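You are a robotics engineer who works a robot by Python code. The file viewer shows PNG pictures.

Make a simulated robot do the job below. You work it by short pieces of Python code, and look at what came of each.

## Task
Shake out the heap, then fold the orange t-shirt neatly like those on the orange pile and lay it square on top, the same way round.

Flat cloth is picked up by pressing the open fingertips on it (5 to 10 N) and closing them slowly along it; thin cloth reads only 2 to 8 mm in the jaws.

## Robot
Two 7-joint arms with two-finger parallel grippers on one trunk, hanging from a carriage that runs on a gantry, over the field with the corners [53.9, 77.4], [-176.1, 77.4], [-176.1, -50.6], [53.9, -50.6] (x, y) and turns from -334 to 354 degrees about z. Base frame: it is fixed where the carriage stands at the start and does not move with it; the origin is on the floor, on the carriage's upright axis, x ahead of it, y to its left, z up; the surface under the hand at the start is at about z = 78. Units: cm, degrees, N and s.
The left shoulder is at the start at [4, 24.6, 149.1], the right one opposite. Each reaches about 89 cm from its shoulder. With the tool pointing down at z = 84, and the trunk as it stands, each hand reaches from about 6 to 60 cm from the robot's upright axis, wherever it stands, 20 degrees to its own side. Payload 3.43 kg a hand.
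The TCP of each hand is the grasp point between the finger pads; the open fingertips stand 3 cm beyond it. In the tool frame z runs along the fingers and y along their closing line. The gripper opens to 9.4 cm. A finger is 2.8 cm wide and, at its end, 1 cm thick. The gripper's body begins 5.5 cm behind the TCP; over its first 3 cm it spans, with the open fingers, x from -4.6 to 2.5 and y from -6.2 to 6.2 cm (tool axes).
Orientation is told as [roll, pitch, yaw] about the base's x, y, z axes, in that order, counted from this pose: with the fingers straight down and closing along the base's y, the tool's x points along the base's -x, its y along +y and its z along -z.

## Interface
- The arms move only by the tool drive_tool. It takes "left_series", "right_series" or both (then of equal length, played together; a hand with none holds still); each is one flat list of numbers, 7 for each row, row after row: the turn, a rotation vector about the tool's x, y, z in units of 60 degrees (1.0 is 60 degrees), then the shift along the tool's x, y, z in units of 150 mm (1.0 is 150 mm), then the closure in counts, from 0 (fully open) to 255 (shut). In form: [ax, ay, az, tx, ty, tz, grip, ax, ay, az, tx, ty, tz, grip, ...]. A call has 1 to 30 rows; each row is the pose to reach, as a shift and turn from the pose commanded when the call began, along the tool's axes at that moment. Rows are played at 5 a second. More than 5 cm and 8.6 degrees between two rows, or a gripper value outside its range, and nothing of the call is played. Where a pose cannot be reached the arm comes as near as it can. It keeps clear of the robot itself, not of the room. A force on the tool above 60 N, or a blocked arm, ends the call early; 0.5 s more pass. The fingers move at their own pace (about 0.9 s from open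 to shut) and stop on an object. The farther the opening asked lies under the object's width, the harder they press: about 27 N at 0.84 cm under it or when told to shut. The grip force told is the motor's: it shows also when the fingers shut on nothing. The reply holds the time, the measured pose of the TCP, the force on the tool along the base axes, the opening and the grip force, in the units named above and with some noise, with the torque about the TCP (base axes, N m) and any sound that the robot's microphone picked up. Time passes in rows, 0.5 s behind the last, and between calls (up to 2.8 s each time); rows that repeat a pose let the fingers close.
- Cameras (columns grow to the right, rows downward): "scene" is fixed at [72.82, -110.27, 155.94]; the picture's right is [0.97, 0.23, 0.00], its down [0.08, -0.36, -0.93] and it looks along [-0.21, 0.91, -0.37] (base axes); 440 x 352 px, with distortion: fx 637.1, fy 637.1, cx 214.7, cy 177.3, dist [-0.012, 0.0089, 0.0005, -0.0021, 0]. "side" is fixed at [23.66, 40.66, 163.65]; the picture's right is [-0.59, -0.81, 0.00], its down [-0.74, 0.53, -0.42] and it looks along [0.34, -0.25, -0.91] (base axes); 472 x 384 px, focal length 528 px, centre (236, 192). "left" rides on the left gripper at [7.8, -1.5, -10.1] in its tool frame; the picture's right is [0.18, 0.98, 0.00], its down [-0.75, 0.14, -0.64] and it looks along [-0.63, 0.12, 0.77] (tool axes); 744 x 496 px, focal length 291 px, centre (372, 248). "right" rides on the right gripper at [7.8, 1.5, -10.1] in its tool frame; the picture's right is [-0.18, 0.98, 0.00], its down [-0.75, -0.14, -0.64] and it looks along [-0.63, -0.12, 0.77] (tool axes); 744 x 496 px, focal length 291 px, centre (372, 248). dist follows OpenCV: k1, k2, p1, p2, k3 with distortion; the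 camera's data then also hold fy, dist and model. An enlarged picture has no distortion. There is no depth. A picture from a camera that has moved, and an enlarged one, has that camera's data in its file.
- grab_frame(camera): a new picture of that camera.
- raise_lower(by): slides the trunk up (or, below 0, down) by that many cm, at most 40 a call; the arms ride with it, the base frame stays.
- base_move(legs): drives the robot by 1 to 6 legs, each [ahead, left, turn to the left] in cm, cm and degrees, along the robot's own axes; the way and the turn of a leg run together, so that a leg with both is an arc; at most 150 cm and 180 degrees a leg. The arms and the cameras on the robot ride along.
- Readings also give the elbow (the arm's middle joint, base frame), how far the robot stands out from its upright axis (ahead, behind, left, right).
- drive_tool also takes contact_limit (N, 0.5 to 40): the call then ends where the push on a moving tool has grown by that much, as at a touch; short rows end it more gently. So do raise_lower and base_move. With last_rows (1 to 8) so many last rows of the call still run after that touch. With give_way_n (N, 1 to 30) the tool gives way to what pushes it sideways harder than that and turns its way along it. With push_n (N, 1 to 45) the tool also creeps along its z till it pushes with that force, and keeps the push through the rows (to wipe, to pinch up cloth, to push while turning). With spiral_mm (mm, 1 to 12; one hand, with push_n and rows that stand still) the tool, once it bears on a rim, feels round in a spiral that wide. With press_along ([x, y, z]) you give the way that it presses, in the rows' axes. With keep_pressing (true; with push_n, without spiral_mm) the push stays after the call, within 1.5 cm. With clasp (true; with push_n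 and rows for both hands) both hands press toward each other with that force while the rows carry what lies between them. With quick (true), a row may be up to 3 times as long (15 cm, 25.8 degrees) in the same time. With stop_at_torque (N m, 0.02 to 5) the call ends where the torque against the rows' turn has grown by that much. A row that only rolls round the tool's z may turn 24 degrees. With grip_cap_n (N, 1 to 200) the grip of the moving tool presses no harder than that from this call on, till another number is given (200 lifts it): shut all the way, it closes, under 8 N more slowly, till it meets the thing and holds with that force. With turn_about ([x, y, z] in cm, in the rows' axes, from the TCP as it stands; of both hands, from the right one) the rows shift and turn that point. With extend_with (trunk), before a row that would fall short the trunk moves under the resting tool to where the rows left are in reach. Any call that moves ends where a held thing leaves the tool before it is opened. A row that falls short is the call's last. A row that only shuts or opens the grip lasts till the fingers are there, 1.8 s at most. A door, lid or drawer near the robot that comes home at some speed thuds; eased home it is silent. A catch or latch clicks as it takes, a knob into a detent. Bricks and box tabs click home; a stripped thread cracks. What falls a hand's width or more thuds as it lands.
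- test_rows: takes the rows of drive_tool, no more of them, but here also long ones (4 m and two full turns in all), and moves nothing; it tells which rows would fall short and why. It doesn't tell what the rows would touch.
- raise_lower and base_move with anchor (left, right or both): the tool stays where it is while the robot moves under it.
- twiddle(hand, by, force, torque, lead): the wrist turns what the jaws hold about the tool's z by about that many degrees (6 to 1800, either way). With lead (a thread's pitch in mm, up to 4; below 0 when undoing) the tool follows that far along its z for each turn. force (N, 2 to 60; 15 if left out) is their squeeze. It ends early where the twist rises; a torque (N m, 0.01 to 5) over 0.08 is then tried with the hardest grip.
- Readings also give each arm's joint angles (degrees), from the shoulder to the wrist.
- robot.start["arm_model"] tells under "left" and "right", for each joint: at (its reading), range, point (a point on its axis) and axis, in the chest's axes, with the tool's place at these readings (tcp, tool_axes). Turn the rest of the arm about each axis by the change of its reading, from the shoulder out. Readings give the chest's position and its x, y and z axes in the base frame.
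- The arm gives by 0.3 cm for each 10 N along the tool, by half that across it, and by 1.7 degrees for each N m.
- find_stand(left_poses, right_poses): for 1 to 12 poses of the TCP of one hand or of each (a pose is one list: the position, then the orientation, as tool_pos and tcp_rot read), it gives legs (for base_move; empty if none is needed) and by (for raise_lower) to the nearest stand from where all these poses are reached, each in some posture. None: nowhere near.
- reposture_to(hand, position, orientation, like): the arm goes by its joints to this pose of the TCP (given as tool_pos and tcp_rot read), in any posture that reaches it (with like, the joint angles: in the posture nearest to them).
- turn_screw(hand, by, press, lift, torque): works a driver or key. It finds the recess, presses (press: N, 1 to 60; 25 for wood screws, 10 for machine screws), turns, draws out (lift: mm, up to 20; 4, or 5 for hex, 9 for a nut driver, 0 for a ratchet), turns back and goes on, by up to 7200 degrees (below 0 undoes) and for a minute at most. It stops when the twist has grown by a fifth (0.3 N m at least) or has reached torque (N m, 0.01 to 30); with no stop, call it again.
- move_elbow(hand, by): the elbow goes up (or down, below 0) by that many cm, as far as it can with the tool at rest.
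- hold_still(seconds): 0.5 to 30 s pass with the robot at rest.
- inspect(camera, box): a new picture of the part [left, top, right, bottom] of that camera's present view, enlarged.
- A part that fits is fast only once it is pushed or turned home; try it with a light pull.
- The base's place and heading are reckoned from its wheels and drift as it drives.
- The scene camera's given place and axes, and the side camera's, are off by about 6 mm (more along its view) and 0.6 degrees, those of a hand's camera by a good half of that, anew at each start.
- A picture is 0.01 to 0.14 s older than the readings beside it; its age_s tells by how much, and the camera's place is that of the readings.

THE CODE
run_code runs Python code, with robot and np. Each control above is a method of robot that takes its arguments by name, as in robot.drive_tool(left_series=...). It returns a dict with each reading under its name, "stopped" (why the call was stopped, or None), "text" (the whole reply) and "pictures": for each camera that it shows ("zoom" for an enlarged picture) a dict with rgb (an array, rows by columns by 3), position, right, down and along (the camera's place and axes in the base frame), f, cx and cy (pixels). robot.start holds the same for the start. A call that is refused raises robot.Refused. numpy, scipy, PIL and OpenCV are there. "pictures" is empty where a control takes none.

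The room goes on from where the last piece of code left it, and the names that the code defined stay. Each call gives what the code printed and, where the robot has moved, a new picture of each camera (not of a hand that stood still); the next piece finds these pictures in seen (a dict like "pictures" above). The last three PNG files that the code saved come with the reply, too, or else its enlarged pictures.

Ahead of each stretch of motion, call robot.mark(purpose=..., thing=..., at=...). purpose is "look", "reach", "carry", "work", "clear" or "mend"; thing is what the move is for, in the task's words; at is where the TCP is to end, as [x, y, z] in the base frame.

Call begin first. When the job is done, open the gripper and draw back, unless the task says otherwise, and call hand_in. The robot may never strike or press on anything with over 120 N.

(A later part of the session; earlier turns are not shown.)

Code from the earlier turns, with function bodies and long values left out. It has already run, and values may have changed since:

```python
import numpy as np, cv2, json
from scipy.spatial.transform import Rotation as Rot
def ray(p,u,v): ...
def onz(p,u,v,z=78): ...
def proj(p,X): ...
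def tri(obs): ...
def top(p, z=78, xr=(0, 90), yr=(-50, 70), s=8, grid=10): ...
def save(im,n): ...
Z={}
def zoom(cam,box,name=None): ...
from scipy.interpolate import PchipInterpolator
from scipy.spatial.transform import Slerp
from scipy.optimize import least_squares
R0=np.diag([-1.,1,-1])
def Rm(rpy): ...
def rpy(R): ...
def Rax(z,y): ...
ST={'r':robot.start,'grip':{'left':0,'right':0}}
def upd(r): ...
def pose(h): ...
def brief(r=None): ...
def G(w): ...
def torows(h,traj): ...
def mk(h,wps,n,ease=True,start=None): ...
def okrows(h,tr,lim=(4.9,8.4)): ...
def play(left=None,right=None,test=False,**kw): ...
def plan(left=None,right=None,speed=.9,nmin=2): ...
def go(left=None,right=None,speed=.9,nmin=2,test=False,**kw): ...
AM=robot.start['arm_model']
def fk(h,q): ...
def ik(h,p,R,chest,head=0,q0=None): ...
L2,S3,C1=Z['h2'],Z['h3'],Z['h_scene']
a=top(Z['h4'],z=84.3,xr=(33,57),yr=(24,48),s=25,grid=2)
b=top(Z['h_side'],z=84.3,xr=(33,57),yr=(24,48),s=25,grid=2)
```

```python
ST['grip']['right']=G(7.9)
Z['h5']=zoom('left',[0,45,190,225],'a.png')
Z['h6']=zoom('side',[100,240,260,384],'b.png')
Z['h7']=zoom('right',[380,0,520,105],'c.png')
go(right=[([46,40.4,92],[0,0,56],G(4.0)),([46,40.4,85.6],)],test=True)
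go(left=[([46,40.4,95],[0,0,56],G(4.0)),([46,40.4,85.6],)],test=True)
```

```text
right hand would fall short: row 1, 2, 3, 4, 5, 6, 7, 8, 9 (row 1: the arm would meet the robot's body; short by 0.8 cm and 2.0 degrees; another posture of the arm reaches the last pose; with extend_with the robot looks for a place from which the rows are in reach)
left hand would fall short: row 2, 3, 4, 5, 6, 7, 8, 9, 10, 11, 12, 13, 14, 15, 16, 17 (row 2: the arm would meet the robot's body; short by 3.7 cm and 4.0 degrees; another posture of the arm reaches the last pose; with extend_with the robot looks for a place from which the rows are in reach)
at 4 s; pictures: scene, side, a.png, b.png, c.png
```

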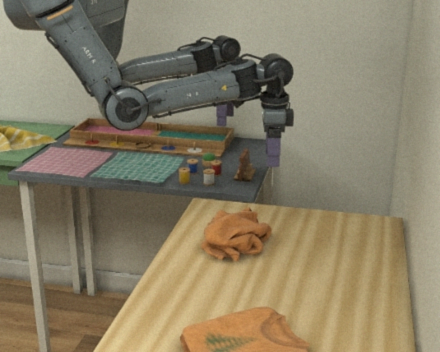

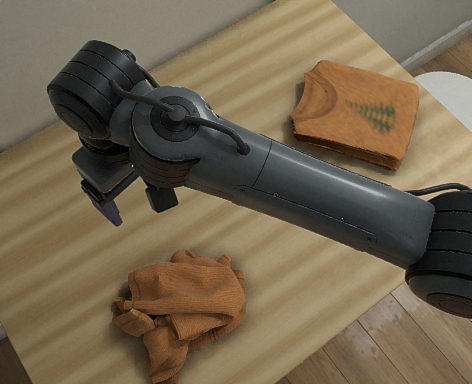

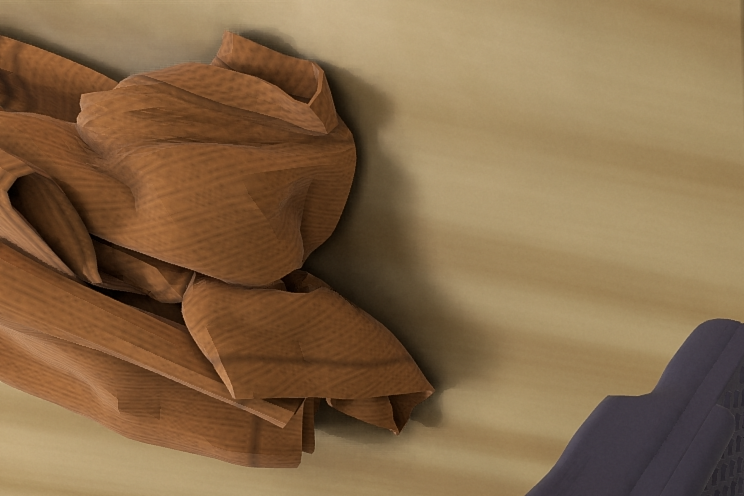

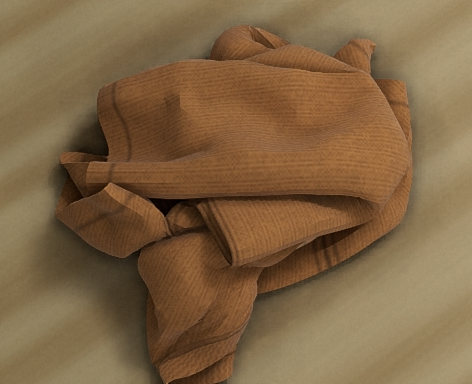

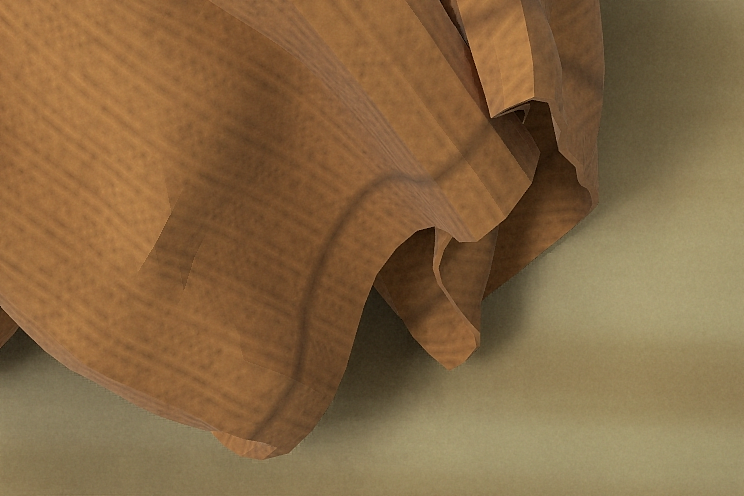

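```python
Z['h8']=zoom('scene',[200,203,274,263],'a.png')
Z['h9']=zoom('right',[275,0,445,113],'b.png')
def ik2(h,p,R,chest=None,head=None,q0=None,q2=None,elb=None):
    chest=ST['r']['chest position'] if chest is None else chest
    head=ST['r']['robot x, y, heading'][2] if head is None else head
    C=Rot.from_euler('z',head,degrees=True).as_matrix()
    R=Rm(R) if np.shape(R)==(3,) else R
    pc=C.T@(np.array(p,float)-np.array(chest,float)); Rc=C.T@R
    rg=np.array(AM[h]['range']); q0=np.array(ST['r'][h+'_joint angles'] if q0 is None else q0,float)
    q0=np.clip(q0,rg[:,0]+2.1,rg[:,1]-2.1)
    def f(q):
        a,B,pts=fk(h,q)
        return np.r_[a-pc,Rot.from_matrix(B@Rc.T).as_rotvec()*30,(q-q0)*.001,0 if q2 is None else (q[1]-q2)*.02]
    s=least_squares(f,q0,bounds=(rg[:,0]+2,rg[:,1]-2))
    return s.x.round(0),round(float(np.linalg.norm(s.fun[:6])),2),(C@fk(h,s.x)[2][3]+np.array(chest)).round(0)
for q2 in (-15,-12,-10,-5):
    print(q2,ik2('right',[46,40.4,92],[0,0,56],q2=q2),ik2('right',[46,40.4,85.6],[0,0,56],q2=q2))
for q2 in (0,10,20):
    print(q2,ik2('left',[46,40.4,92],[0,0,56],q2=q2),ik2('left',[46,40.4,85.6],[0,0,56],q2=q2))
```

```text
-15 (array([ 13., -14., -41.,  64.,  14., -83., -28.]), 0.0, array([ 19.,  18., 118.])) (array([ 18., -15., -40.,  48.,  -3., -71., -11.]), 0.0, array([ 21.,  18., 119.]))
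-12 (array([ 15., -12., -40.,  65.,  -6., -84.,  -8.]), 0.0, array([ 20.,  16., 118.])) (array([ 22., -13., -43.,  46., -17., -70.,   5.]), 0.0, array([ 23.,  17., 120.]))
-10 (array([ 17., -11., -39.,  64., -19., -83.,   4.]), 0.0, array([ 21.,  16., 118.])) (array([ 24., -12., -46.,  44., -25., -68.,  14.]), 0.0, array([ 24.,  17., 120.]))
-5 (array([ 24., -10., -42.,  58., -47., -78.,  32.]), 0.0, array([ 24.,  15., 120.])) (array([ 27., -11., -49.,  42., -33., -65.,  23.]), 0.01, array([ 26.,  17., 121.]))
0 (array([  2.,  -2., -27.,  85.,  22., -88.,  61.]), 0.0, array([ 13.,  54., 115.])) (array([  4.,  -2., -24.,  73.,  -0., -77.,  80.]), 0.0, array([ 14.,  54., 116.]))
10 (array([  2.,  -1., -23.,  86.,  -7., -88.,  85.]), 0.01, array([ 13.,  55., 115.])) (array([ 13.,   7., -32.,  68., -43., -71., 127.]), 0.0, array([ 19.,  59., 117.]))
20 (array([ 24.,  12., -41.,  73., -79., -65., 170.]), 0.01, array([ 25.,  62., 119.])) (array([ 30.,  14., -60.,  63., -60., -51., 164.]), 0.01, array([ 27.,  62., 121.]))
at 4 s; pictures: a.png, b.png
```

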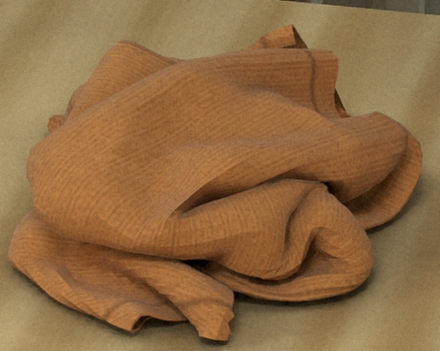

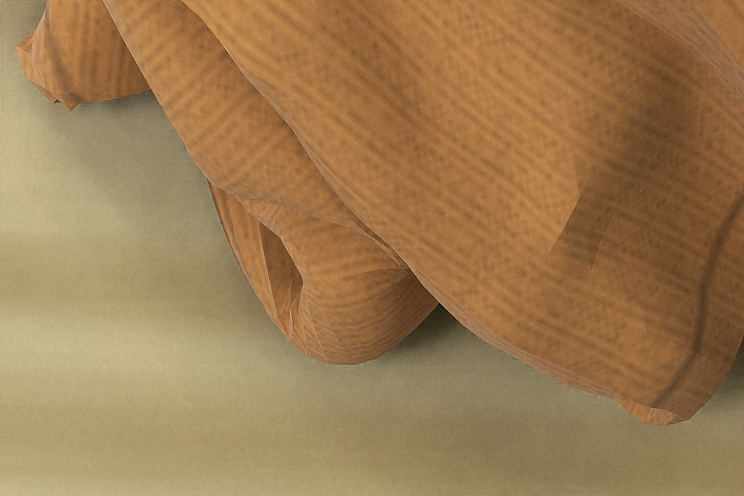

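```python
a,b,c=Z['h5'],Z['h6'],Z['h7']
print('T',tri([(a,232,398),(b,107,183),(c,493,116)]))
print('K',tri([(a,434,390),(b,55,212),(c,597,207)]))
print('K2',tri([(a,398,434),(b,60,153),(c,450,368)]))
print('R2',tri([(a,330,287),(b,125,257)]))
print('R1',tri([(a,192,275),(b,167,235)]))
print('stitch mid',tri([(a,300,362),(b,92,222)]))
print('strip end',tri([(a,285,427),(b,87,163),(c,470,240)]))
print('e tip',tri([(Z['h8'],222,340),(Z['h9'],68,108),(b,372,42)]))
print('e tip2',tri([(Z['h8'],137,332),(b,405,80)]))
print('c open',tri([(a,97,283),(b,197,203)]),tri([(a,8,192),(b,232,267)]))
Z['h10']=zoom('left',[60,135,185,218],'a.png')
Z['h11']=zoom('left',[0,85,125,168],'b.png')
```

```text
T (array([46.93, 42.87, 84.62]), array([0.13, 0.37, 0.3 ]))
K (array([48.78, 46.78, 79.18]), array([0.09, 0.05, 0.06]))
K2 (array([51.75, 44.46, 79.09]), array([0.11, 0.32, 0.25]))
R2 (array([43.79, 44.75, 80.38]), array([0.03, 0.03]))
R1 (array([42.75, 42.05, 83.15]), array([0.01, 0.01]))
stitch mid (array([45.64, 45.05, 83.59]), array([0.07, 0.07]))
strip end (array([48.92, 43.24, 83.39]), array([0.13, 0.37, 0.31]))
e tip (array([46.89, 25.5 , 78.76]), array([0.12, 0.52, 0.54]))
e tip2 (array([43.21, 25.13, 79.  ]), array([0.09, 0.09]))
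c open (array([42.99, 39.73, 84.39]), array([0.03, 0.03])) (array([38.98, 40.16, 85.89]), array([0.38, 0.38]))
at 4 s; pictures: a.png, b.png
```

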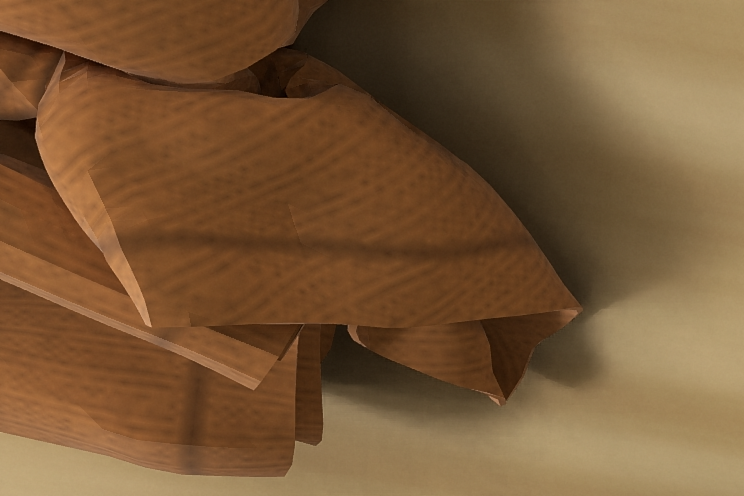

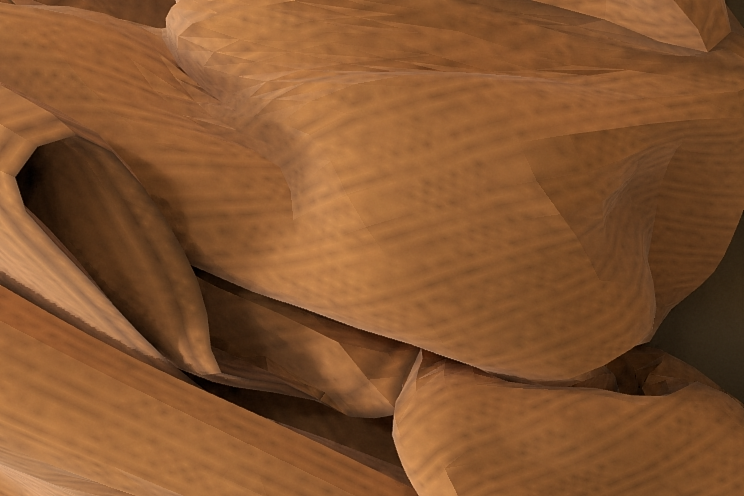

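```python
Z['h12']=zoom('scene',[198,232,248,272],'b.png')
a=top(Z['h6'],z=80,xr=(33,57),yr=(22,50),s=22,grid=2)
b=top(Z['h9'],z=79.5,xr=(33,57),yr=(22,50),s=22,grid=2)
save(np.hstack([a,b]),'a.png')
for h,p,y in (('right',[45,26,81],0),('right',[45,26,81],60),('right',[45,26,81],90),('left',[45.5,46.2,81],10)):
    print(h,y,ik2(h,p,[0,0,y]))
go(right=[([45,26,92],[0,0,10],G(4.0)),([45,26,81],)],test=True)
go(right=[([45,26,92],[0,0,80],G(4.0)),([45,26,81],)],test=True)
go(left=[([45.5,46.2,94],[0,0,10],G(4.0)),([45.5,46.2,81],)],test=True)
go(left=[([44,62,100],[0,0,5]),([45.5,46.2,92],[0,0,10],G(4.0)),([45.5,46.2,81],)],test=True)
```

```text
right 0 (array([  6.,  -7., -24.,  60.,   9., -68.,  17.]), 0.0, array([ 15.,  13., 116.]))
right 60 (array([ 10.,   0., -32.,  60., -15., -68., -15.]), 0.0, array([ 18.,   9., 116.]))
right 90 (array([ 14.,   3., -37.,  58., -27., -65., -30.]), 0.0, array([ 20.,   7., 117.]))
left 10 (array([  4., -14.,  -4.,  63.,  32., -64., -15.]), 0.0, array([ 14.,  48., 116.]))
every row is in reach
right hand would fall short: row 2, 3, 4, 5, 6, 7, 8, 9 (row 2: the arm would meet the robot's body; short by 1.5 cm and 5.0 degrees; another posture of the arm reaches the last pose; with extend_with the robot looks for a place from which the rows are in reach)
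left hand would fall short: row 2, 3, 4, 5, 6, 7, 8, 9, 10, 11, 12 (row 2: the arm would meet the robot's body; short by 3.7 cm and 1.0 degrees; another posture of the arm reaches the last pose; with extend_with the robot looks for a place from which the rows are in reach)
left hand would fall short: row 2, 3, 4, 5, 6, 7, 8, 9, 10, 11 (row 2: the arm would meet the robot's body; short by 3.1 cm and 1.0 degrees; another posture of the arm reaches the last pose; with extend_with the robot looks for a place from which the rows are in reach)
at 4 s; pictures: scene, side, b.png, a.png
```

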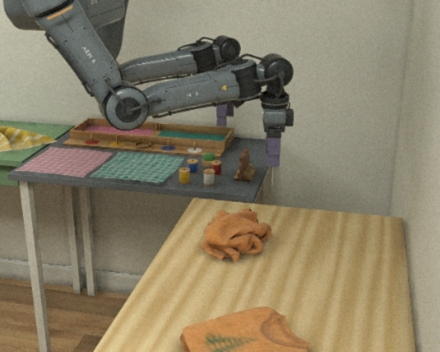

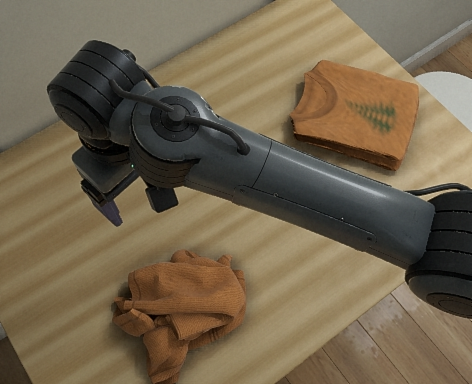

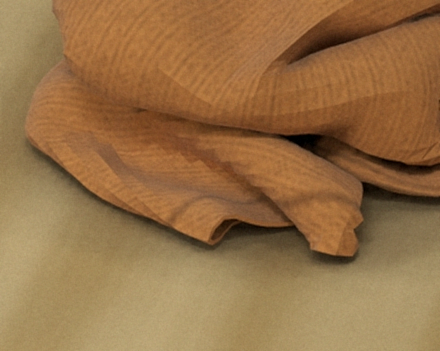

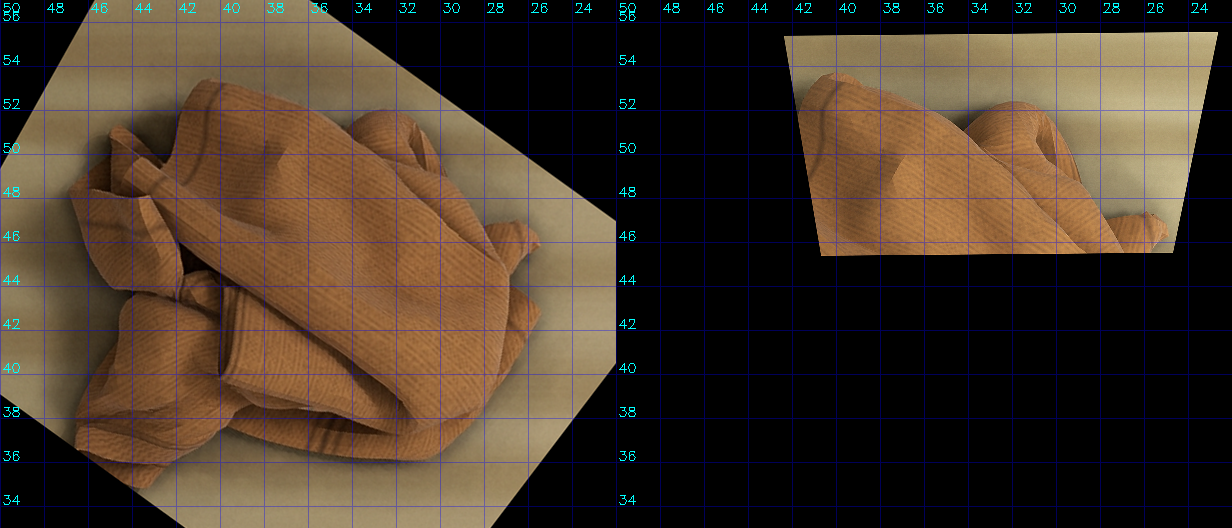

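```python
q=ik2('left',[45.3,46.4,92],[0,0,10],q2=10); print(q, ik2('left',[45.3,46.4,81],[0,0,10],q0=q[0]))
robot.mark(purpose='reach',thing='sleeve of the orange t-shirt',at=[45,26,81])
r=go(right=[([44,24.5,92],[0,0,10],G(5.0))]); 
robot.mark(purpose='reach',thing='other sleeve of the orange t-shirt',at=[45.5,46.2,81.5])
r=upd(robot.reposture_to(hand='left',position=[45.3,46.4,92],orientation=[0,0,10],like=[float(x) for x in q[0]])); brief()
```

```text
(array([ -2.,   1., -16.,  91.,  -1., -88.,  27.]), 0.01, array([ 11.,  56., 115.])) (array([  3.,  -1., -16.,  67.,  -1., -70.,  27.]), 0.0, array([ 14.,  56., 115.]))
t 7.7 stopped None
  left [45.3, 46.42, 91.98] [-0.1, -0.2, 9.9] F [-0.7, 0.6, -0.1] w 9.41 ff 0.2 q [-2.5, 0.6, -16.6, 91.0, 5.0, -88.2, 21.6]
  right [44.06, 24.5, 92.0] [0.1, 0.2, 9.9] F [0.3, -0.6, 0.4] w 4.93 ff 0.0 q [-0.2, -0.3, -27.5, 88.3, 9.3, -88.4, 8.2]
  base [5.06, 32.07, 0.0] chest [5.03, 32.07, 149.1]
at 8 s; pictures: scene, right, left, side
```

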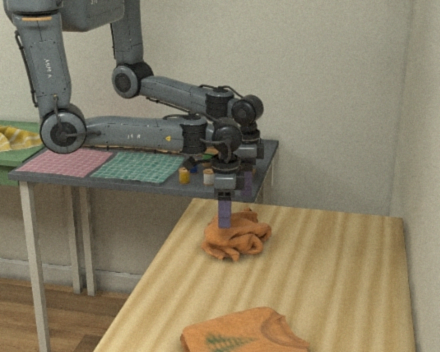

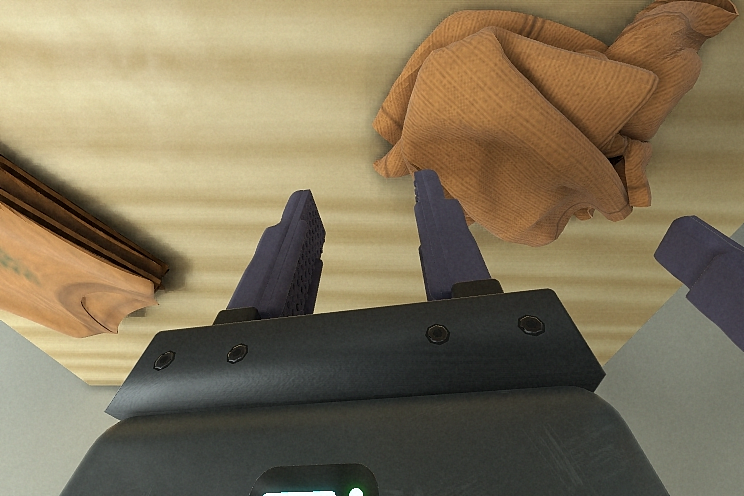

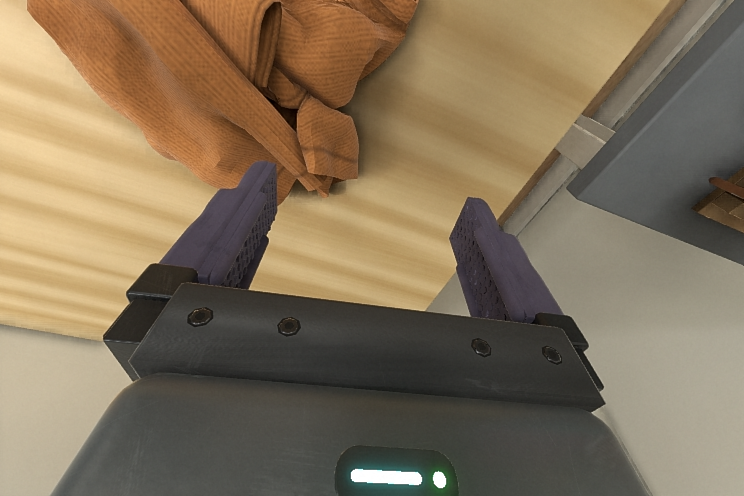

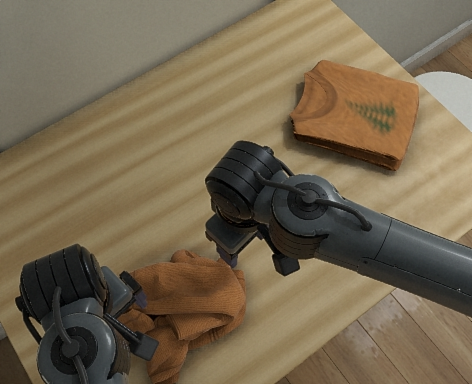

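```python
Z['e1']=zoom('right',[330,60,510,190],'a.png')
Z['e2']=zoom('right',[420,0,744,216],'b.png')
Z['e3']=zoom('left',[200,0,440,200],'c.png')
```

```text
at 8 s; pictures: a.png, b.png, c.png
```

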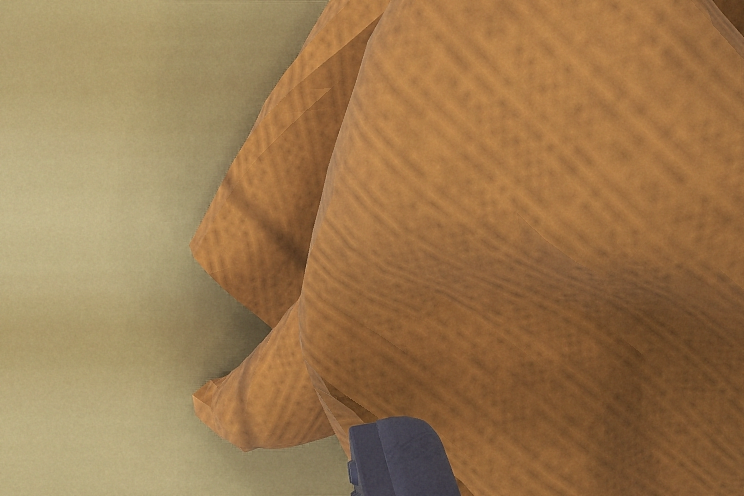

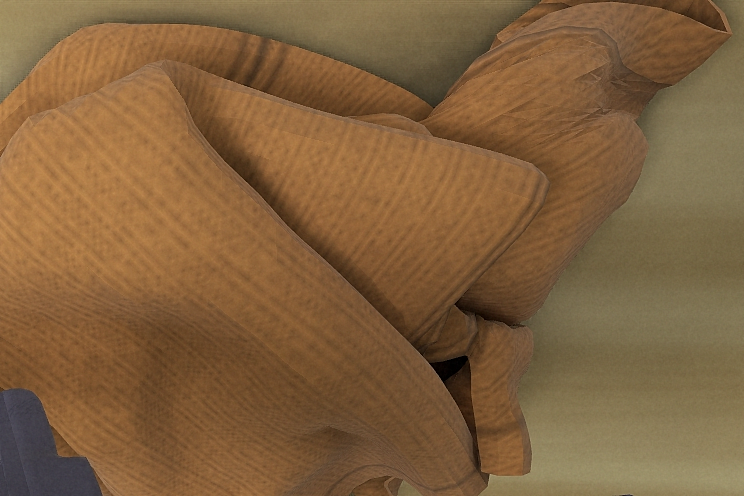

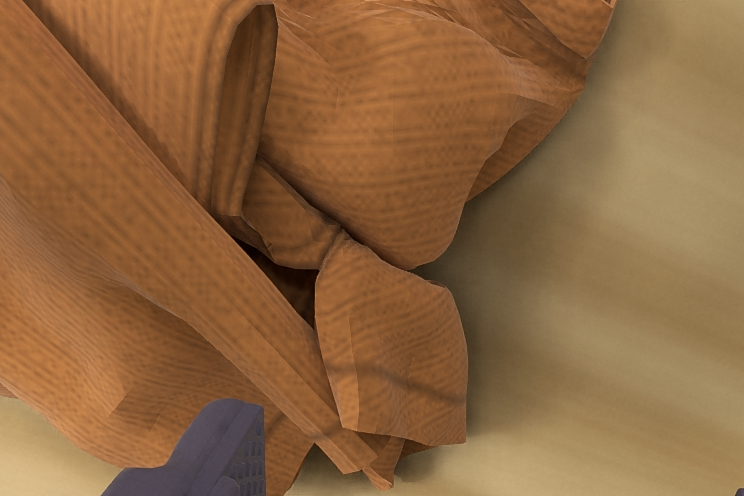

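```python
e=Z['e1']
for n,(u,v),z in [('corner2',(192,248),79),('edge2',(265,105),79.5),('notch',(272,325),79),('lobe1',(192,395),79),('lobe1b',(250,450),79),('over',(380,20),83),('over',(325,190),83),('over',(300,330),82.5)]:
    print(n,onz(e,u,v,z).round(1))
print(tri([(e,192,248),(Z['h12'],213,245),(Z['h6'],405,80)]),tri([(e,192,395),(Z['h12'],312,248)]))
print('K',tri([(Z['e3'],466,443),(Z['h5'],434,390),(Z['h7'],597,207)]),'T',tri([(Z['e3'],343,428),(Z['h5'],232,398),(Z['h7'],493,116)]))
a=top(seen['left'],z=81,xr=(36,56),yr=(34,54),s=25,grid=2)
b=top(seen['right'],z=79.5,xr=(34,54),yr=(18,38),s=25,grid=2)
save(np.hstack([a,b]),'a.png')
go(right=[([42.4,26,86],[0,0,-70],G(5.5)),([42.4,26,81],)],test=True)
go(right=[([42.4,26,86],[0,0,90],G(5.5)),([42.4,26,81],)],test=True)
go(left=[([46.3,46.4,87],[0,0,10],G(4.5)),([46.3,46.4,81],)],test=True)
```

```text
corner2 [43.2 24.6 79. ]
edge2 [40.5 25.9 79.5]
notch [44.7 26.2 79. ]
lobe1 [46.3 24.5 79. ]
lobe1b [47.6 25.8 79. ]
over [38.8 27.4 83. ]
over [41.1 26.7 83. ]
over [43.5 26.5 82.5]
(array([43.16, 24.85, 79.04]), array([0.29, 0.08, 0.26])) (array([46.07, 24.55, 79.53]), array([0.05, 0.05]))
K (array([48.9 , 46.66, 79.2 ]), array([0.22, 0.11, 0.17])) T (array([47.07, 42.66, 84.6 ]), array([0.11, 0.02, 0.12]))
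every row is in reach
every row is in reach
every row is in reach
at 8 s; pictures: scene, side, a.png
```

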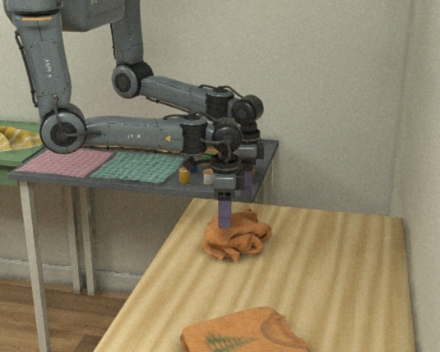

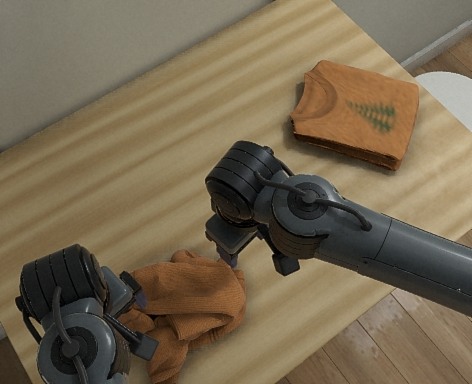

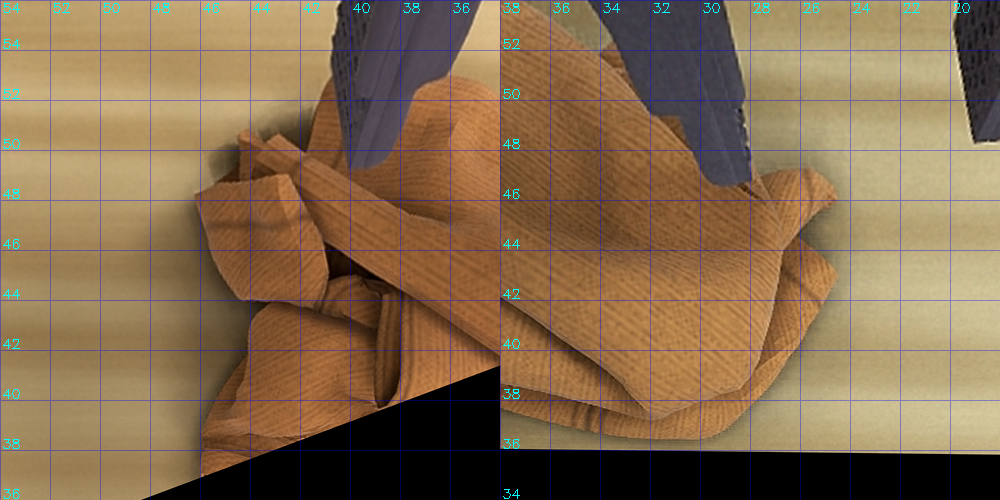

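```python
t=np.radians(12); RR=Rax([0,np.sin(t),-np.cos(t)],[-1,0,0]); zR=RR[:,2]
tipR=np.array([44.3,25.5,79.2])
robot.mark(purpose='reach',thing='both sleeves of the orange t-shirt',at=[44.3,24.9,81.2])
r=go(right=[(tipR-8*zR,RR,G(7.2)),(tipR-3*zR,)],left=[([46.3,46.0,89],[0,0,5],G(4.4)),([46.3,46.0,82.2],)]); brief()
def hold(h,n,g=None):
    p,R=pose(h); g0=ST['grip'][h]
    gs=np.full(n,g0) if g is None else (np.linspace(g0,g,n+1)[1:] if np.isscalar(g) else g)
    return [(p,R,x) for x in gs]
r=play(left=hold('left',4),right=hold('right',4),push_n=6); brief()
```

```text
t 11.0 stopped None
  left [46.3, 46.02, 82.23] [0.0, 0.2, 5.1] F [-1.4, 0.5, 1.2] w 4.38 ff 0.1 q [3.9, -0.6, -16.1, 67.9, -2.0, -72.0, 23.2]
  right [44.36, 24.84, 82.16] [-0.3, -11.8, 90.0] F [0.1, -1.5, 1.4] w 7.01 ff 0.0 q [3.9, -0.7, -16.0, 66.6, -27.9, -64.3, -48.2]
  base [5.06, 32.07, 0.0] chest [5.03, 32.07, 149.05]
   ["left joints allow a turn about the tool's z of: [340.0, -60.0]", "right joints allow a turn about the tool's z of: [50.0, -240.0]"]
t 12.3 stopped None
  left [46.32, 45.99, 81.87] [-0.1, 0.1, 5.1] F [-1.2, 0.3, 4.1] w 4.38 ff 0.0 q [4.1, -0.7, -16.1, 67.0, -2.1, -71.2, 23.2]
  right [44.38, 24.94, 81.8] [-0.2, -11.8, 90.0] F [0.3, 0.4, 2.8] w 7.01 ff 0.1 q [4.3, -0.7, -16.4, 65.5, -27.4, -63.6, -48.4]
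  base [5.06, 32.07, 0.0] chest [5.05, 32.08, 149.05]
   ["left joints allow a turn about the tool's z of: [330.0, -60.0]", "right joints allow a turn about the tool's z of: [60.0, -240.0]"]
at 13 s; pictures: scene, right, left, side
```

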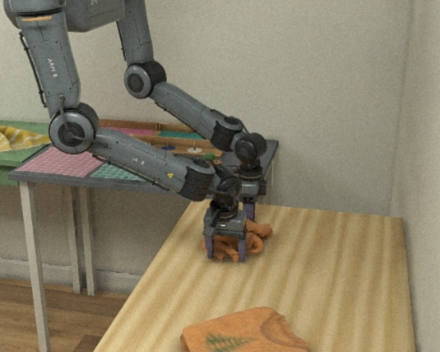

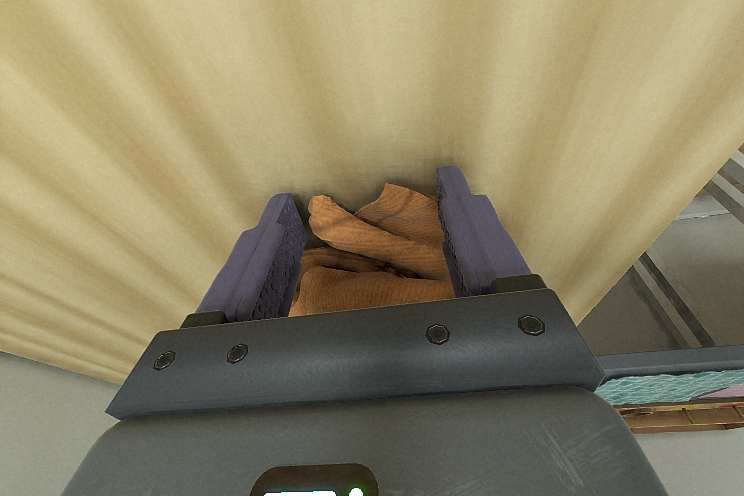

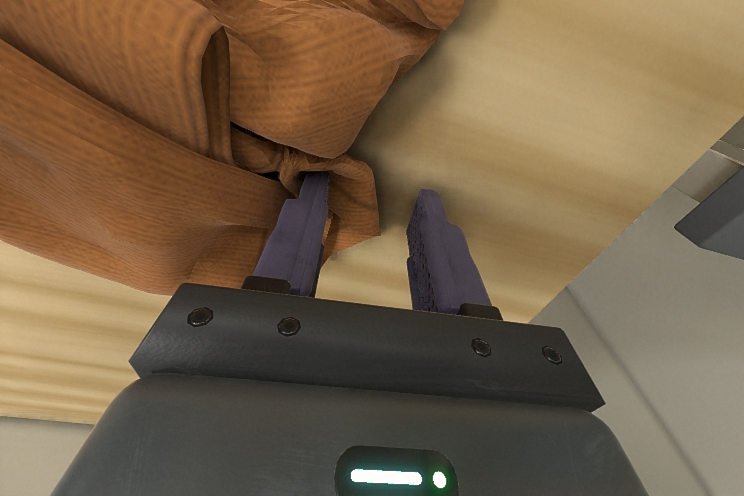

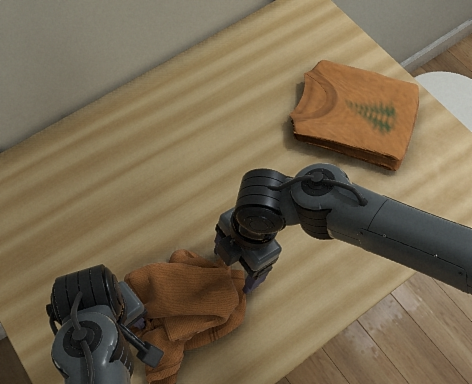

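```python
robot.mark(purpose='work',thing='pinch both sleeves of the orange t-shirt',at=[44.4,25,81.6])
def closing(h,n0=2,n=8,n1=2):
    g0=ST['grip'][h]; return hold(h,0,np.r_[np.full(n0,g0),np.linspace(g0,255,n+1)[1:],np.full(n1,255)])
r=play(left=closing('left',3),right=closing('right',3),push_n=7); brief()
```

```text
t 21.0 stopped None
  left [46.36, 45.92, 81.41] [-0.2, 0.4, 5.1] F [-1.9, -0.5, 7.3] w 0.26 ff 26.8 q [4.8, -1.0, -15.8, 65.4, -2.2, -70.5, 23.0]
  right [44.28, 25.1, 81.19] [-0.3, -12.0, 89.9] F [-3.2, 0.3, 8.6] w 0.45 ff 17.8 q [4.7, -0.6, -17.1, 64.0, -26.8, -62.2, -48.3]
  base [5.06, 32.07, 0.0] chest [5.04, 32.06, 149.06]
   ["left joints allow a turn about the tool's z of: [330.0, -60.0]", "right joints allow a turn about the tool's z of: [50.0, -240.0]"]
at 21 s; pictures: scene, right, left, side
```

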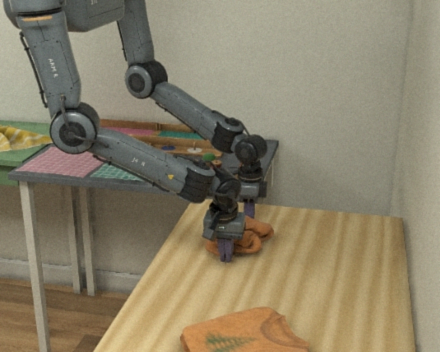

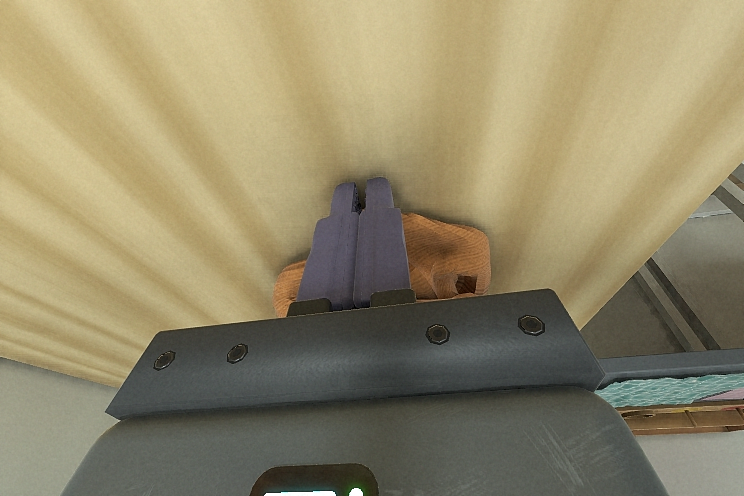

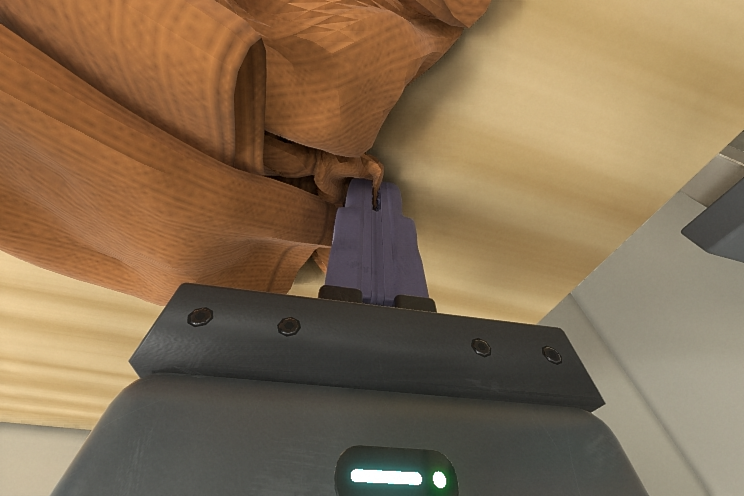

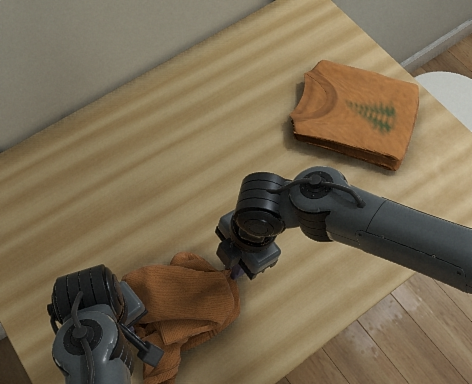

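```python
def tilt(R,fx=0,fy=0):
    # lean the fingers toward +x by fx and toward +y by fy degrees
    R=Rm(R) if np.shape(R)==(3,) else R
    return Rot.from_rotvec([fy,-fx,0],degrees=True).as_matrix()@R
WR=[([44.5,23.5,92],tilt([0,0,85],3,12)),([47,16,118],tilt([0,0,60],25,25))]
WL=[([46.3,46.3,92],tilt([0,0,5],3,0)),([47,50,118],tilt([0,0,0],35,-10))]
for w in WR: print(ik2('right',w[0],w[1]))
for w in WL: print(ik2('left',w[0],w[1]))
t=go(left=WL,right=WR,speed=.6,test=True)
if 'short' not in t['text']:
    robot.mark(purpose='work',thing='shake out the heap: lift by the sleeves',at=[47,16,118])
    r=go(left=WL,right=WR,speed=.6); brief()
```

```text
(array([ -5.,  -6.,  -6.,  90., -33., -81., -47.]), 0.0, array([  9.,  12., 115.]))
(array([ 21.,  44., -24., 129., -82., -35.,  74.]), 0.0, array([ 21., -15., 127.]))
(array([ -2.,   2., -17.,  91.,  -2., -86.,  24.]), 0.0, array([ 11.,  57., 115.]))
(array([-13., -11.,  -3., 137.,  -3., -89.,  -1.]), 0.0, array([  4.,  50., 116.]))
every row is in reach
t 26.1 stopped None
  left [46.79, 49.93, 117.75] [-10.9, -34.7, 3.6] F [0.0, -0.7, -0.4] w 0.26 ff 26.8 q [-13.9, -10.3, -2.5, 137.0, -5.6, -88.6, 2.5]
  right [47.04, 16.07, 117.88] [-10.2, -33.7, 63.2] F [-1.4, -0.3, 1.0] w 0.42 ff 17.8 q [35.0, 56.0, -44.4, 129.8, -66.7, -30.1, 77.1]
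  base [5.06, 32.07, 0.0] chest [5.03, 32.07, 149.09]
   ["left joints allow a turn about the tool's z of: [0.0, -200.0]", "right joints allow a turn about the tool's z of: [100.0, -250.0]"]
at 26 s; pictures: scene, right, left, side
```

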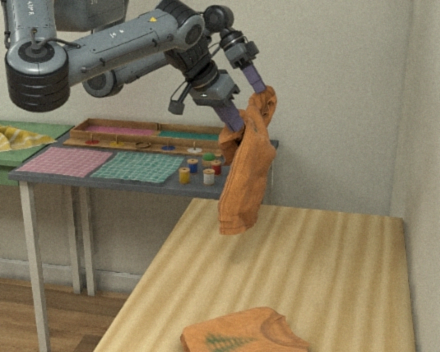

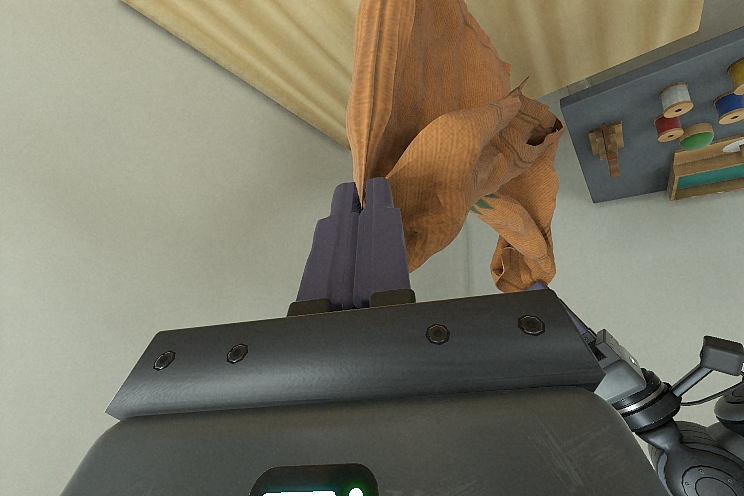

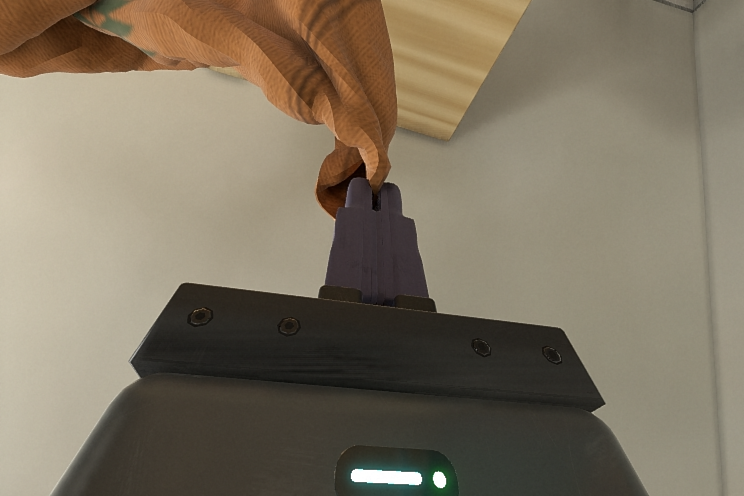

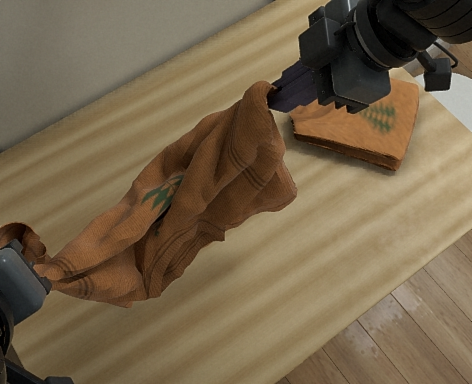

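```python
Z['a']=zoom('side',[0,60,320,320],'a.png')
Z['b']=zoom('scene',[160,70,340,245],'b.png')
Z['c']=zoom('right',[250,0,700,300],'c.png')
```

```text
at 28 s; pictures: a.png, b.png, c.png
```

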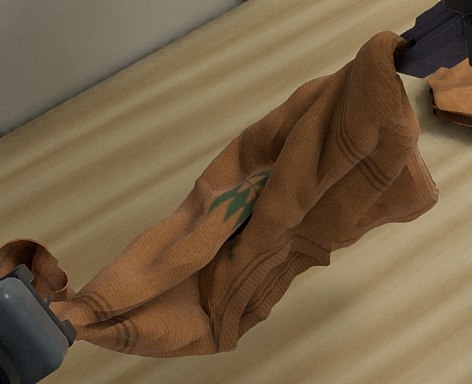

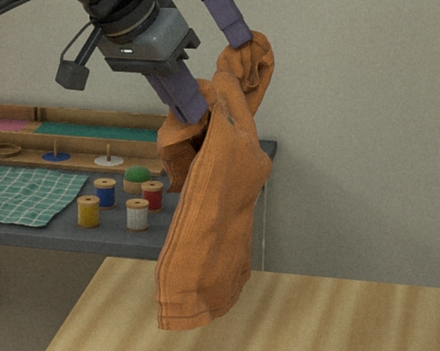

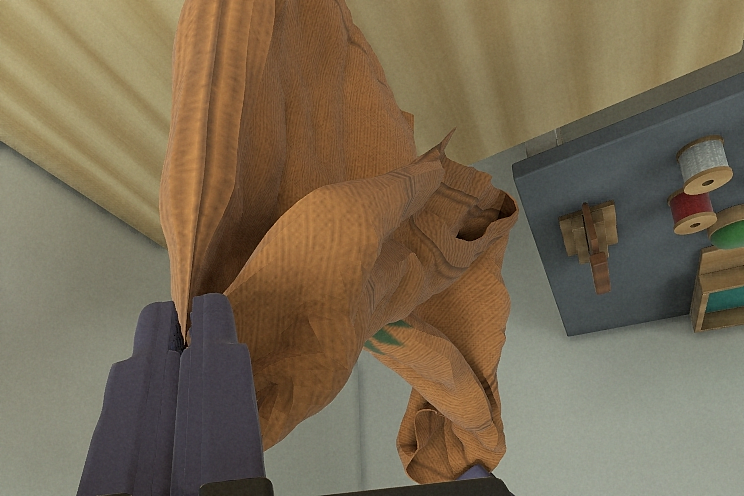

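```python
a,b,c=Z['a'],Z['b'],Z['c']
Z['d']=zoom('left',[0,0,450,300],'a.png')
print('print',tri([(a,232,205),(c,388,335),(seen['left'],115,20)]))
print('hem corner R',tri([(b,160,328),(a,437,198)]))
print('collar tip',tri([(c,456,128),(a,330,264),(b,168,192)]))
print('collar other',tri([(c,516,208),(a,232,350)]))
for h in ('left','right'):
    p,R=pose(h); print(h,p+3*R[:,2])
```

```text
print (array([ 48.19,  33.55, 109.53]), array([0.26, 0.04, 0.25]))
hem corner R (array([45.04, 14.12, 91.78]), array([0.03, 0.03]))
collar tip (array([ 42.6 ,  28.89, 102.08]), array([0.28, 0.17, 0.29]))
collar other (array([ 41.68,  39.48, 100.19]), array([0.06, 0.06]))
left [ 48.49933794  49.46913448 115.32806549]
right [ 48.25282945  17.29272701 115.42358322]
at 28 s; pictures: a.png
```

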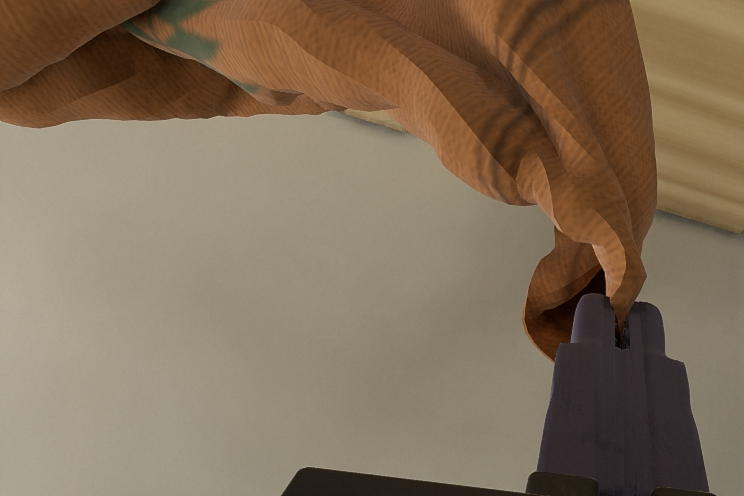

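```python
def tip(h):
    p,R=pose(h); return p+3*R[:,2]
def T(tp,R,g=None):
    R=Rm(R) if np.shape(R)==(3,) else R
    return (np.array(tp,float)-3*R[:,2],R,g)
RL=tilt([0,0,0],35,-10); RRt=tilt([0,0,45],28,15)
WL=[T([53,50.8,113],RL)]; WR=[T([53,15.4,113],RRt)]
print(ik2('left',*WL[0][:2]),ik2('right',*WR[0][:2]))
def shake(n=2,ax=3.5,az=5.5,fwd=np.array([1.,0,0])):
    out={}
    for h in ('left','right'):
        p,R=pose(h); rows=[]
        up=fwd*ax+np.array([0,0,az])
        rows.append((p+up,R,255))
        for i in range(n):
            rows+= [(p-up,R,255),(p+up,R,255)] if i<n-1 else [(p-up,R,255)]
        rows+=[(p,R,255),(p,R,255)]
        out[h]=rows
    return out
t=go(left=WL,right=WR,speed=.5,test=True)
if 'short' not in t['text']:
    robot.mark(purpose='work',thing='shake out the orange t-shirt',at=[51.5,14.6,115.5])
    r=go(left=WL,right=WR,speed=.5); brief()
    S=shake(3); t=play(test=True,**S)
    if 'short' not in t['text']:
        r=play(quick=True,**S); brief()
```

```text
(array([ -7., -16.,   4., 128.,  -7., -86.,  -4.]), 0.0, array([  8.,  48., 116.])) (array([ 39.,  49., -48., 121., -72., -40.,  89.]), 0.0, array([ 26., -17., 132.]))
every row is in reach
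t 30.5 stopped None
  left [51.31, 51.25, 115.36] [-11.5, -35.3, 3.4] F [-0.5, -0.1, 0.1] w 0.26 ff 27.4 q [-5.5, -9.6, -7.6, 127.0, 37.1, -85.5, -34.7]
  right [51.66, 14.69, 115.5] [-10.1, -30.4, 47.8] F [-1.5, 1.6, 0.5] w 0.42 ff 17.9 q [38.6, 49.3, -47.5, 120.9, -71.5, -40.4, 88.5]
  base [5.06, 32.07, 0.0] chest [5.03, 32.07, 149.05]
   ["left joints allow a turn about the tool's z of: [20.0, -230.0]", "right joints allow a turn about the tool's z of: [90.0, -270.0]"]
left hand would fall short: row 2, 3, 4, 5, 6, 7 (row 2: the arm would meet the robot's body; short by 5.7 cm and 0.0 degrees; another posture of the arm reaches the last pose; with extend_with the robot looks for a place from which the rows are in reach)
at 31 s; pictures: scene, right, left, side
```

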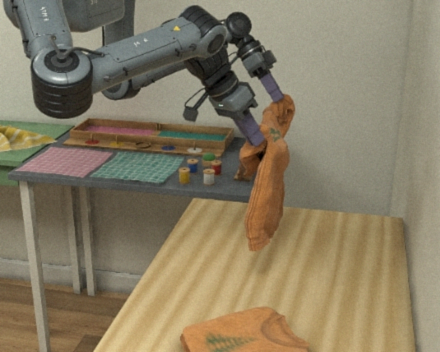

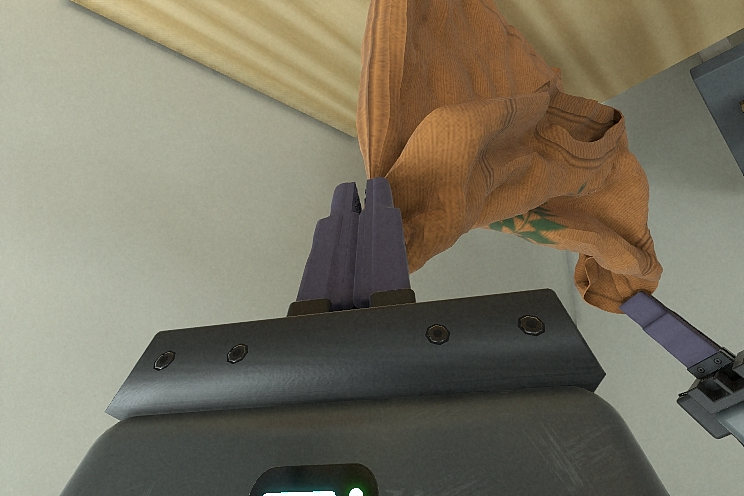

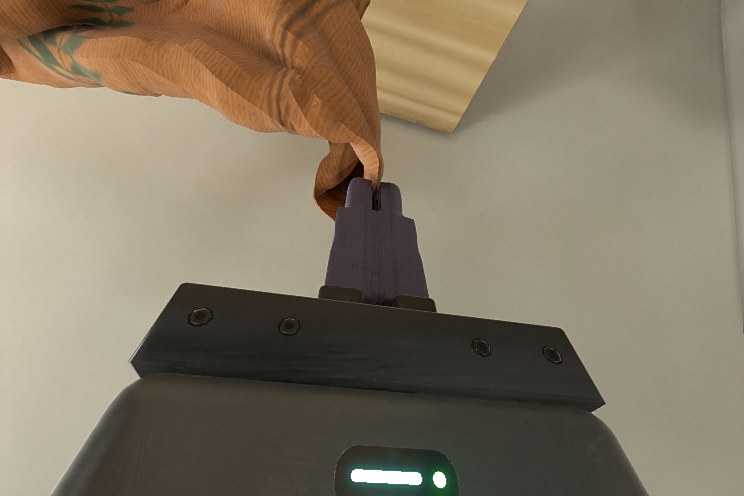

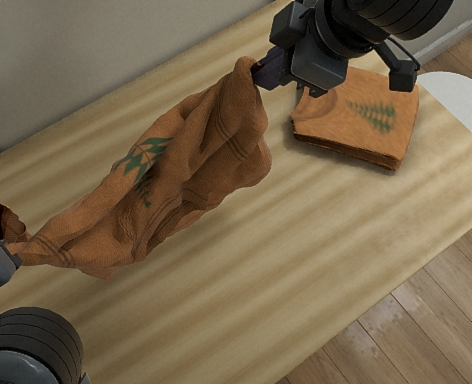

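```python
print(tri([(seen['side'],142,160),(seen['left'],60,48),(seen['right'],522,228)]))
r=upd(robot.move_elbow(hand='left',by=7)); brief()
S=shake(3)
# open the span by another 1.6 cm during the shake
for h,sg in (('left',1),('right',-1)):
    S[h]=[(p+np.array([0,sg*0.8*min(1,(i+1)/5),0]),R,g) for i,(p,R,g) in enumerate(S[h])]
t=play(test=True,**S)
if 'short' not in t['text']:
    r=play(quick=True,**S); brief()
```

```text
(array([ 53.84,  32.04, 109.31]), array([0.42, 0.5 , 0.5 ]))
t 32.3 stopped None
  left [51.29, 51.25, 115.37] [-11.5, -35.3, 3.4] F [-0.5, -0.2, 0.2] w 0.26 ff 27.2 q [-5.5, -9.6, -7.6, 127.1, 37.1, -85.6, -34.7]
  right [51.65, 14.69, 115.52] [-10.1, -30.4, 47.8] F [-1.3, 1.3, 0.6] w 0.42 ff 17.7 q [38.6, 49.3, -47.4, 121.0, -71.5, -40.3, 88.5]
  base [5.06, 32.07, 0.0] chest [5.03, 32.07, 149.05]
   ['left hand out of reach, approached as far as the arm can: row 1']
left hand would fall short: row 2, 3, 4, 5, 6, 7 (row 2: the arm would meet the robot's body; short by 6.0 cm and 0.0 degrees; another posture of the arm reaches the last pose; with extend_with the robot looks for a place from which the rows are in reach)
at 32 s; pictures: scene, side
```

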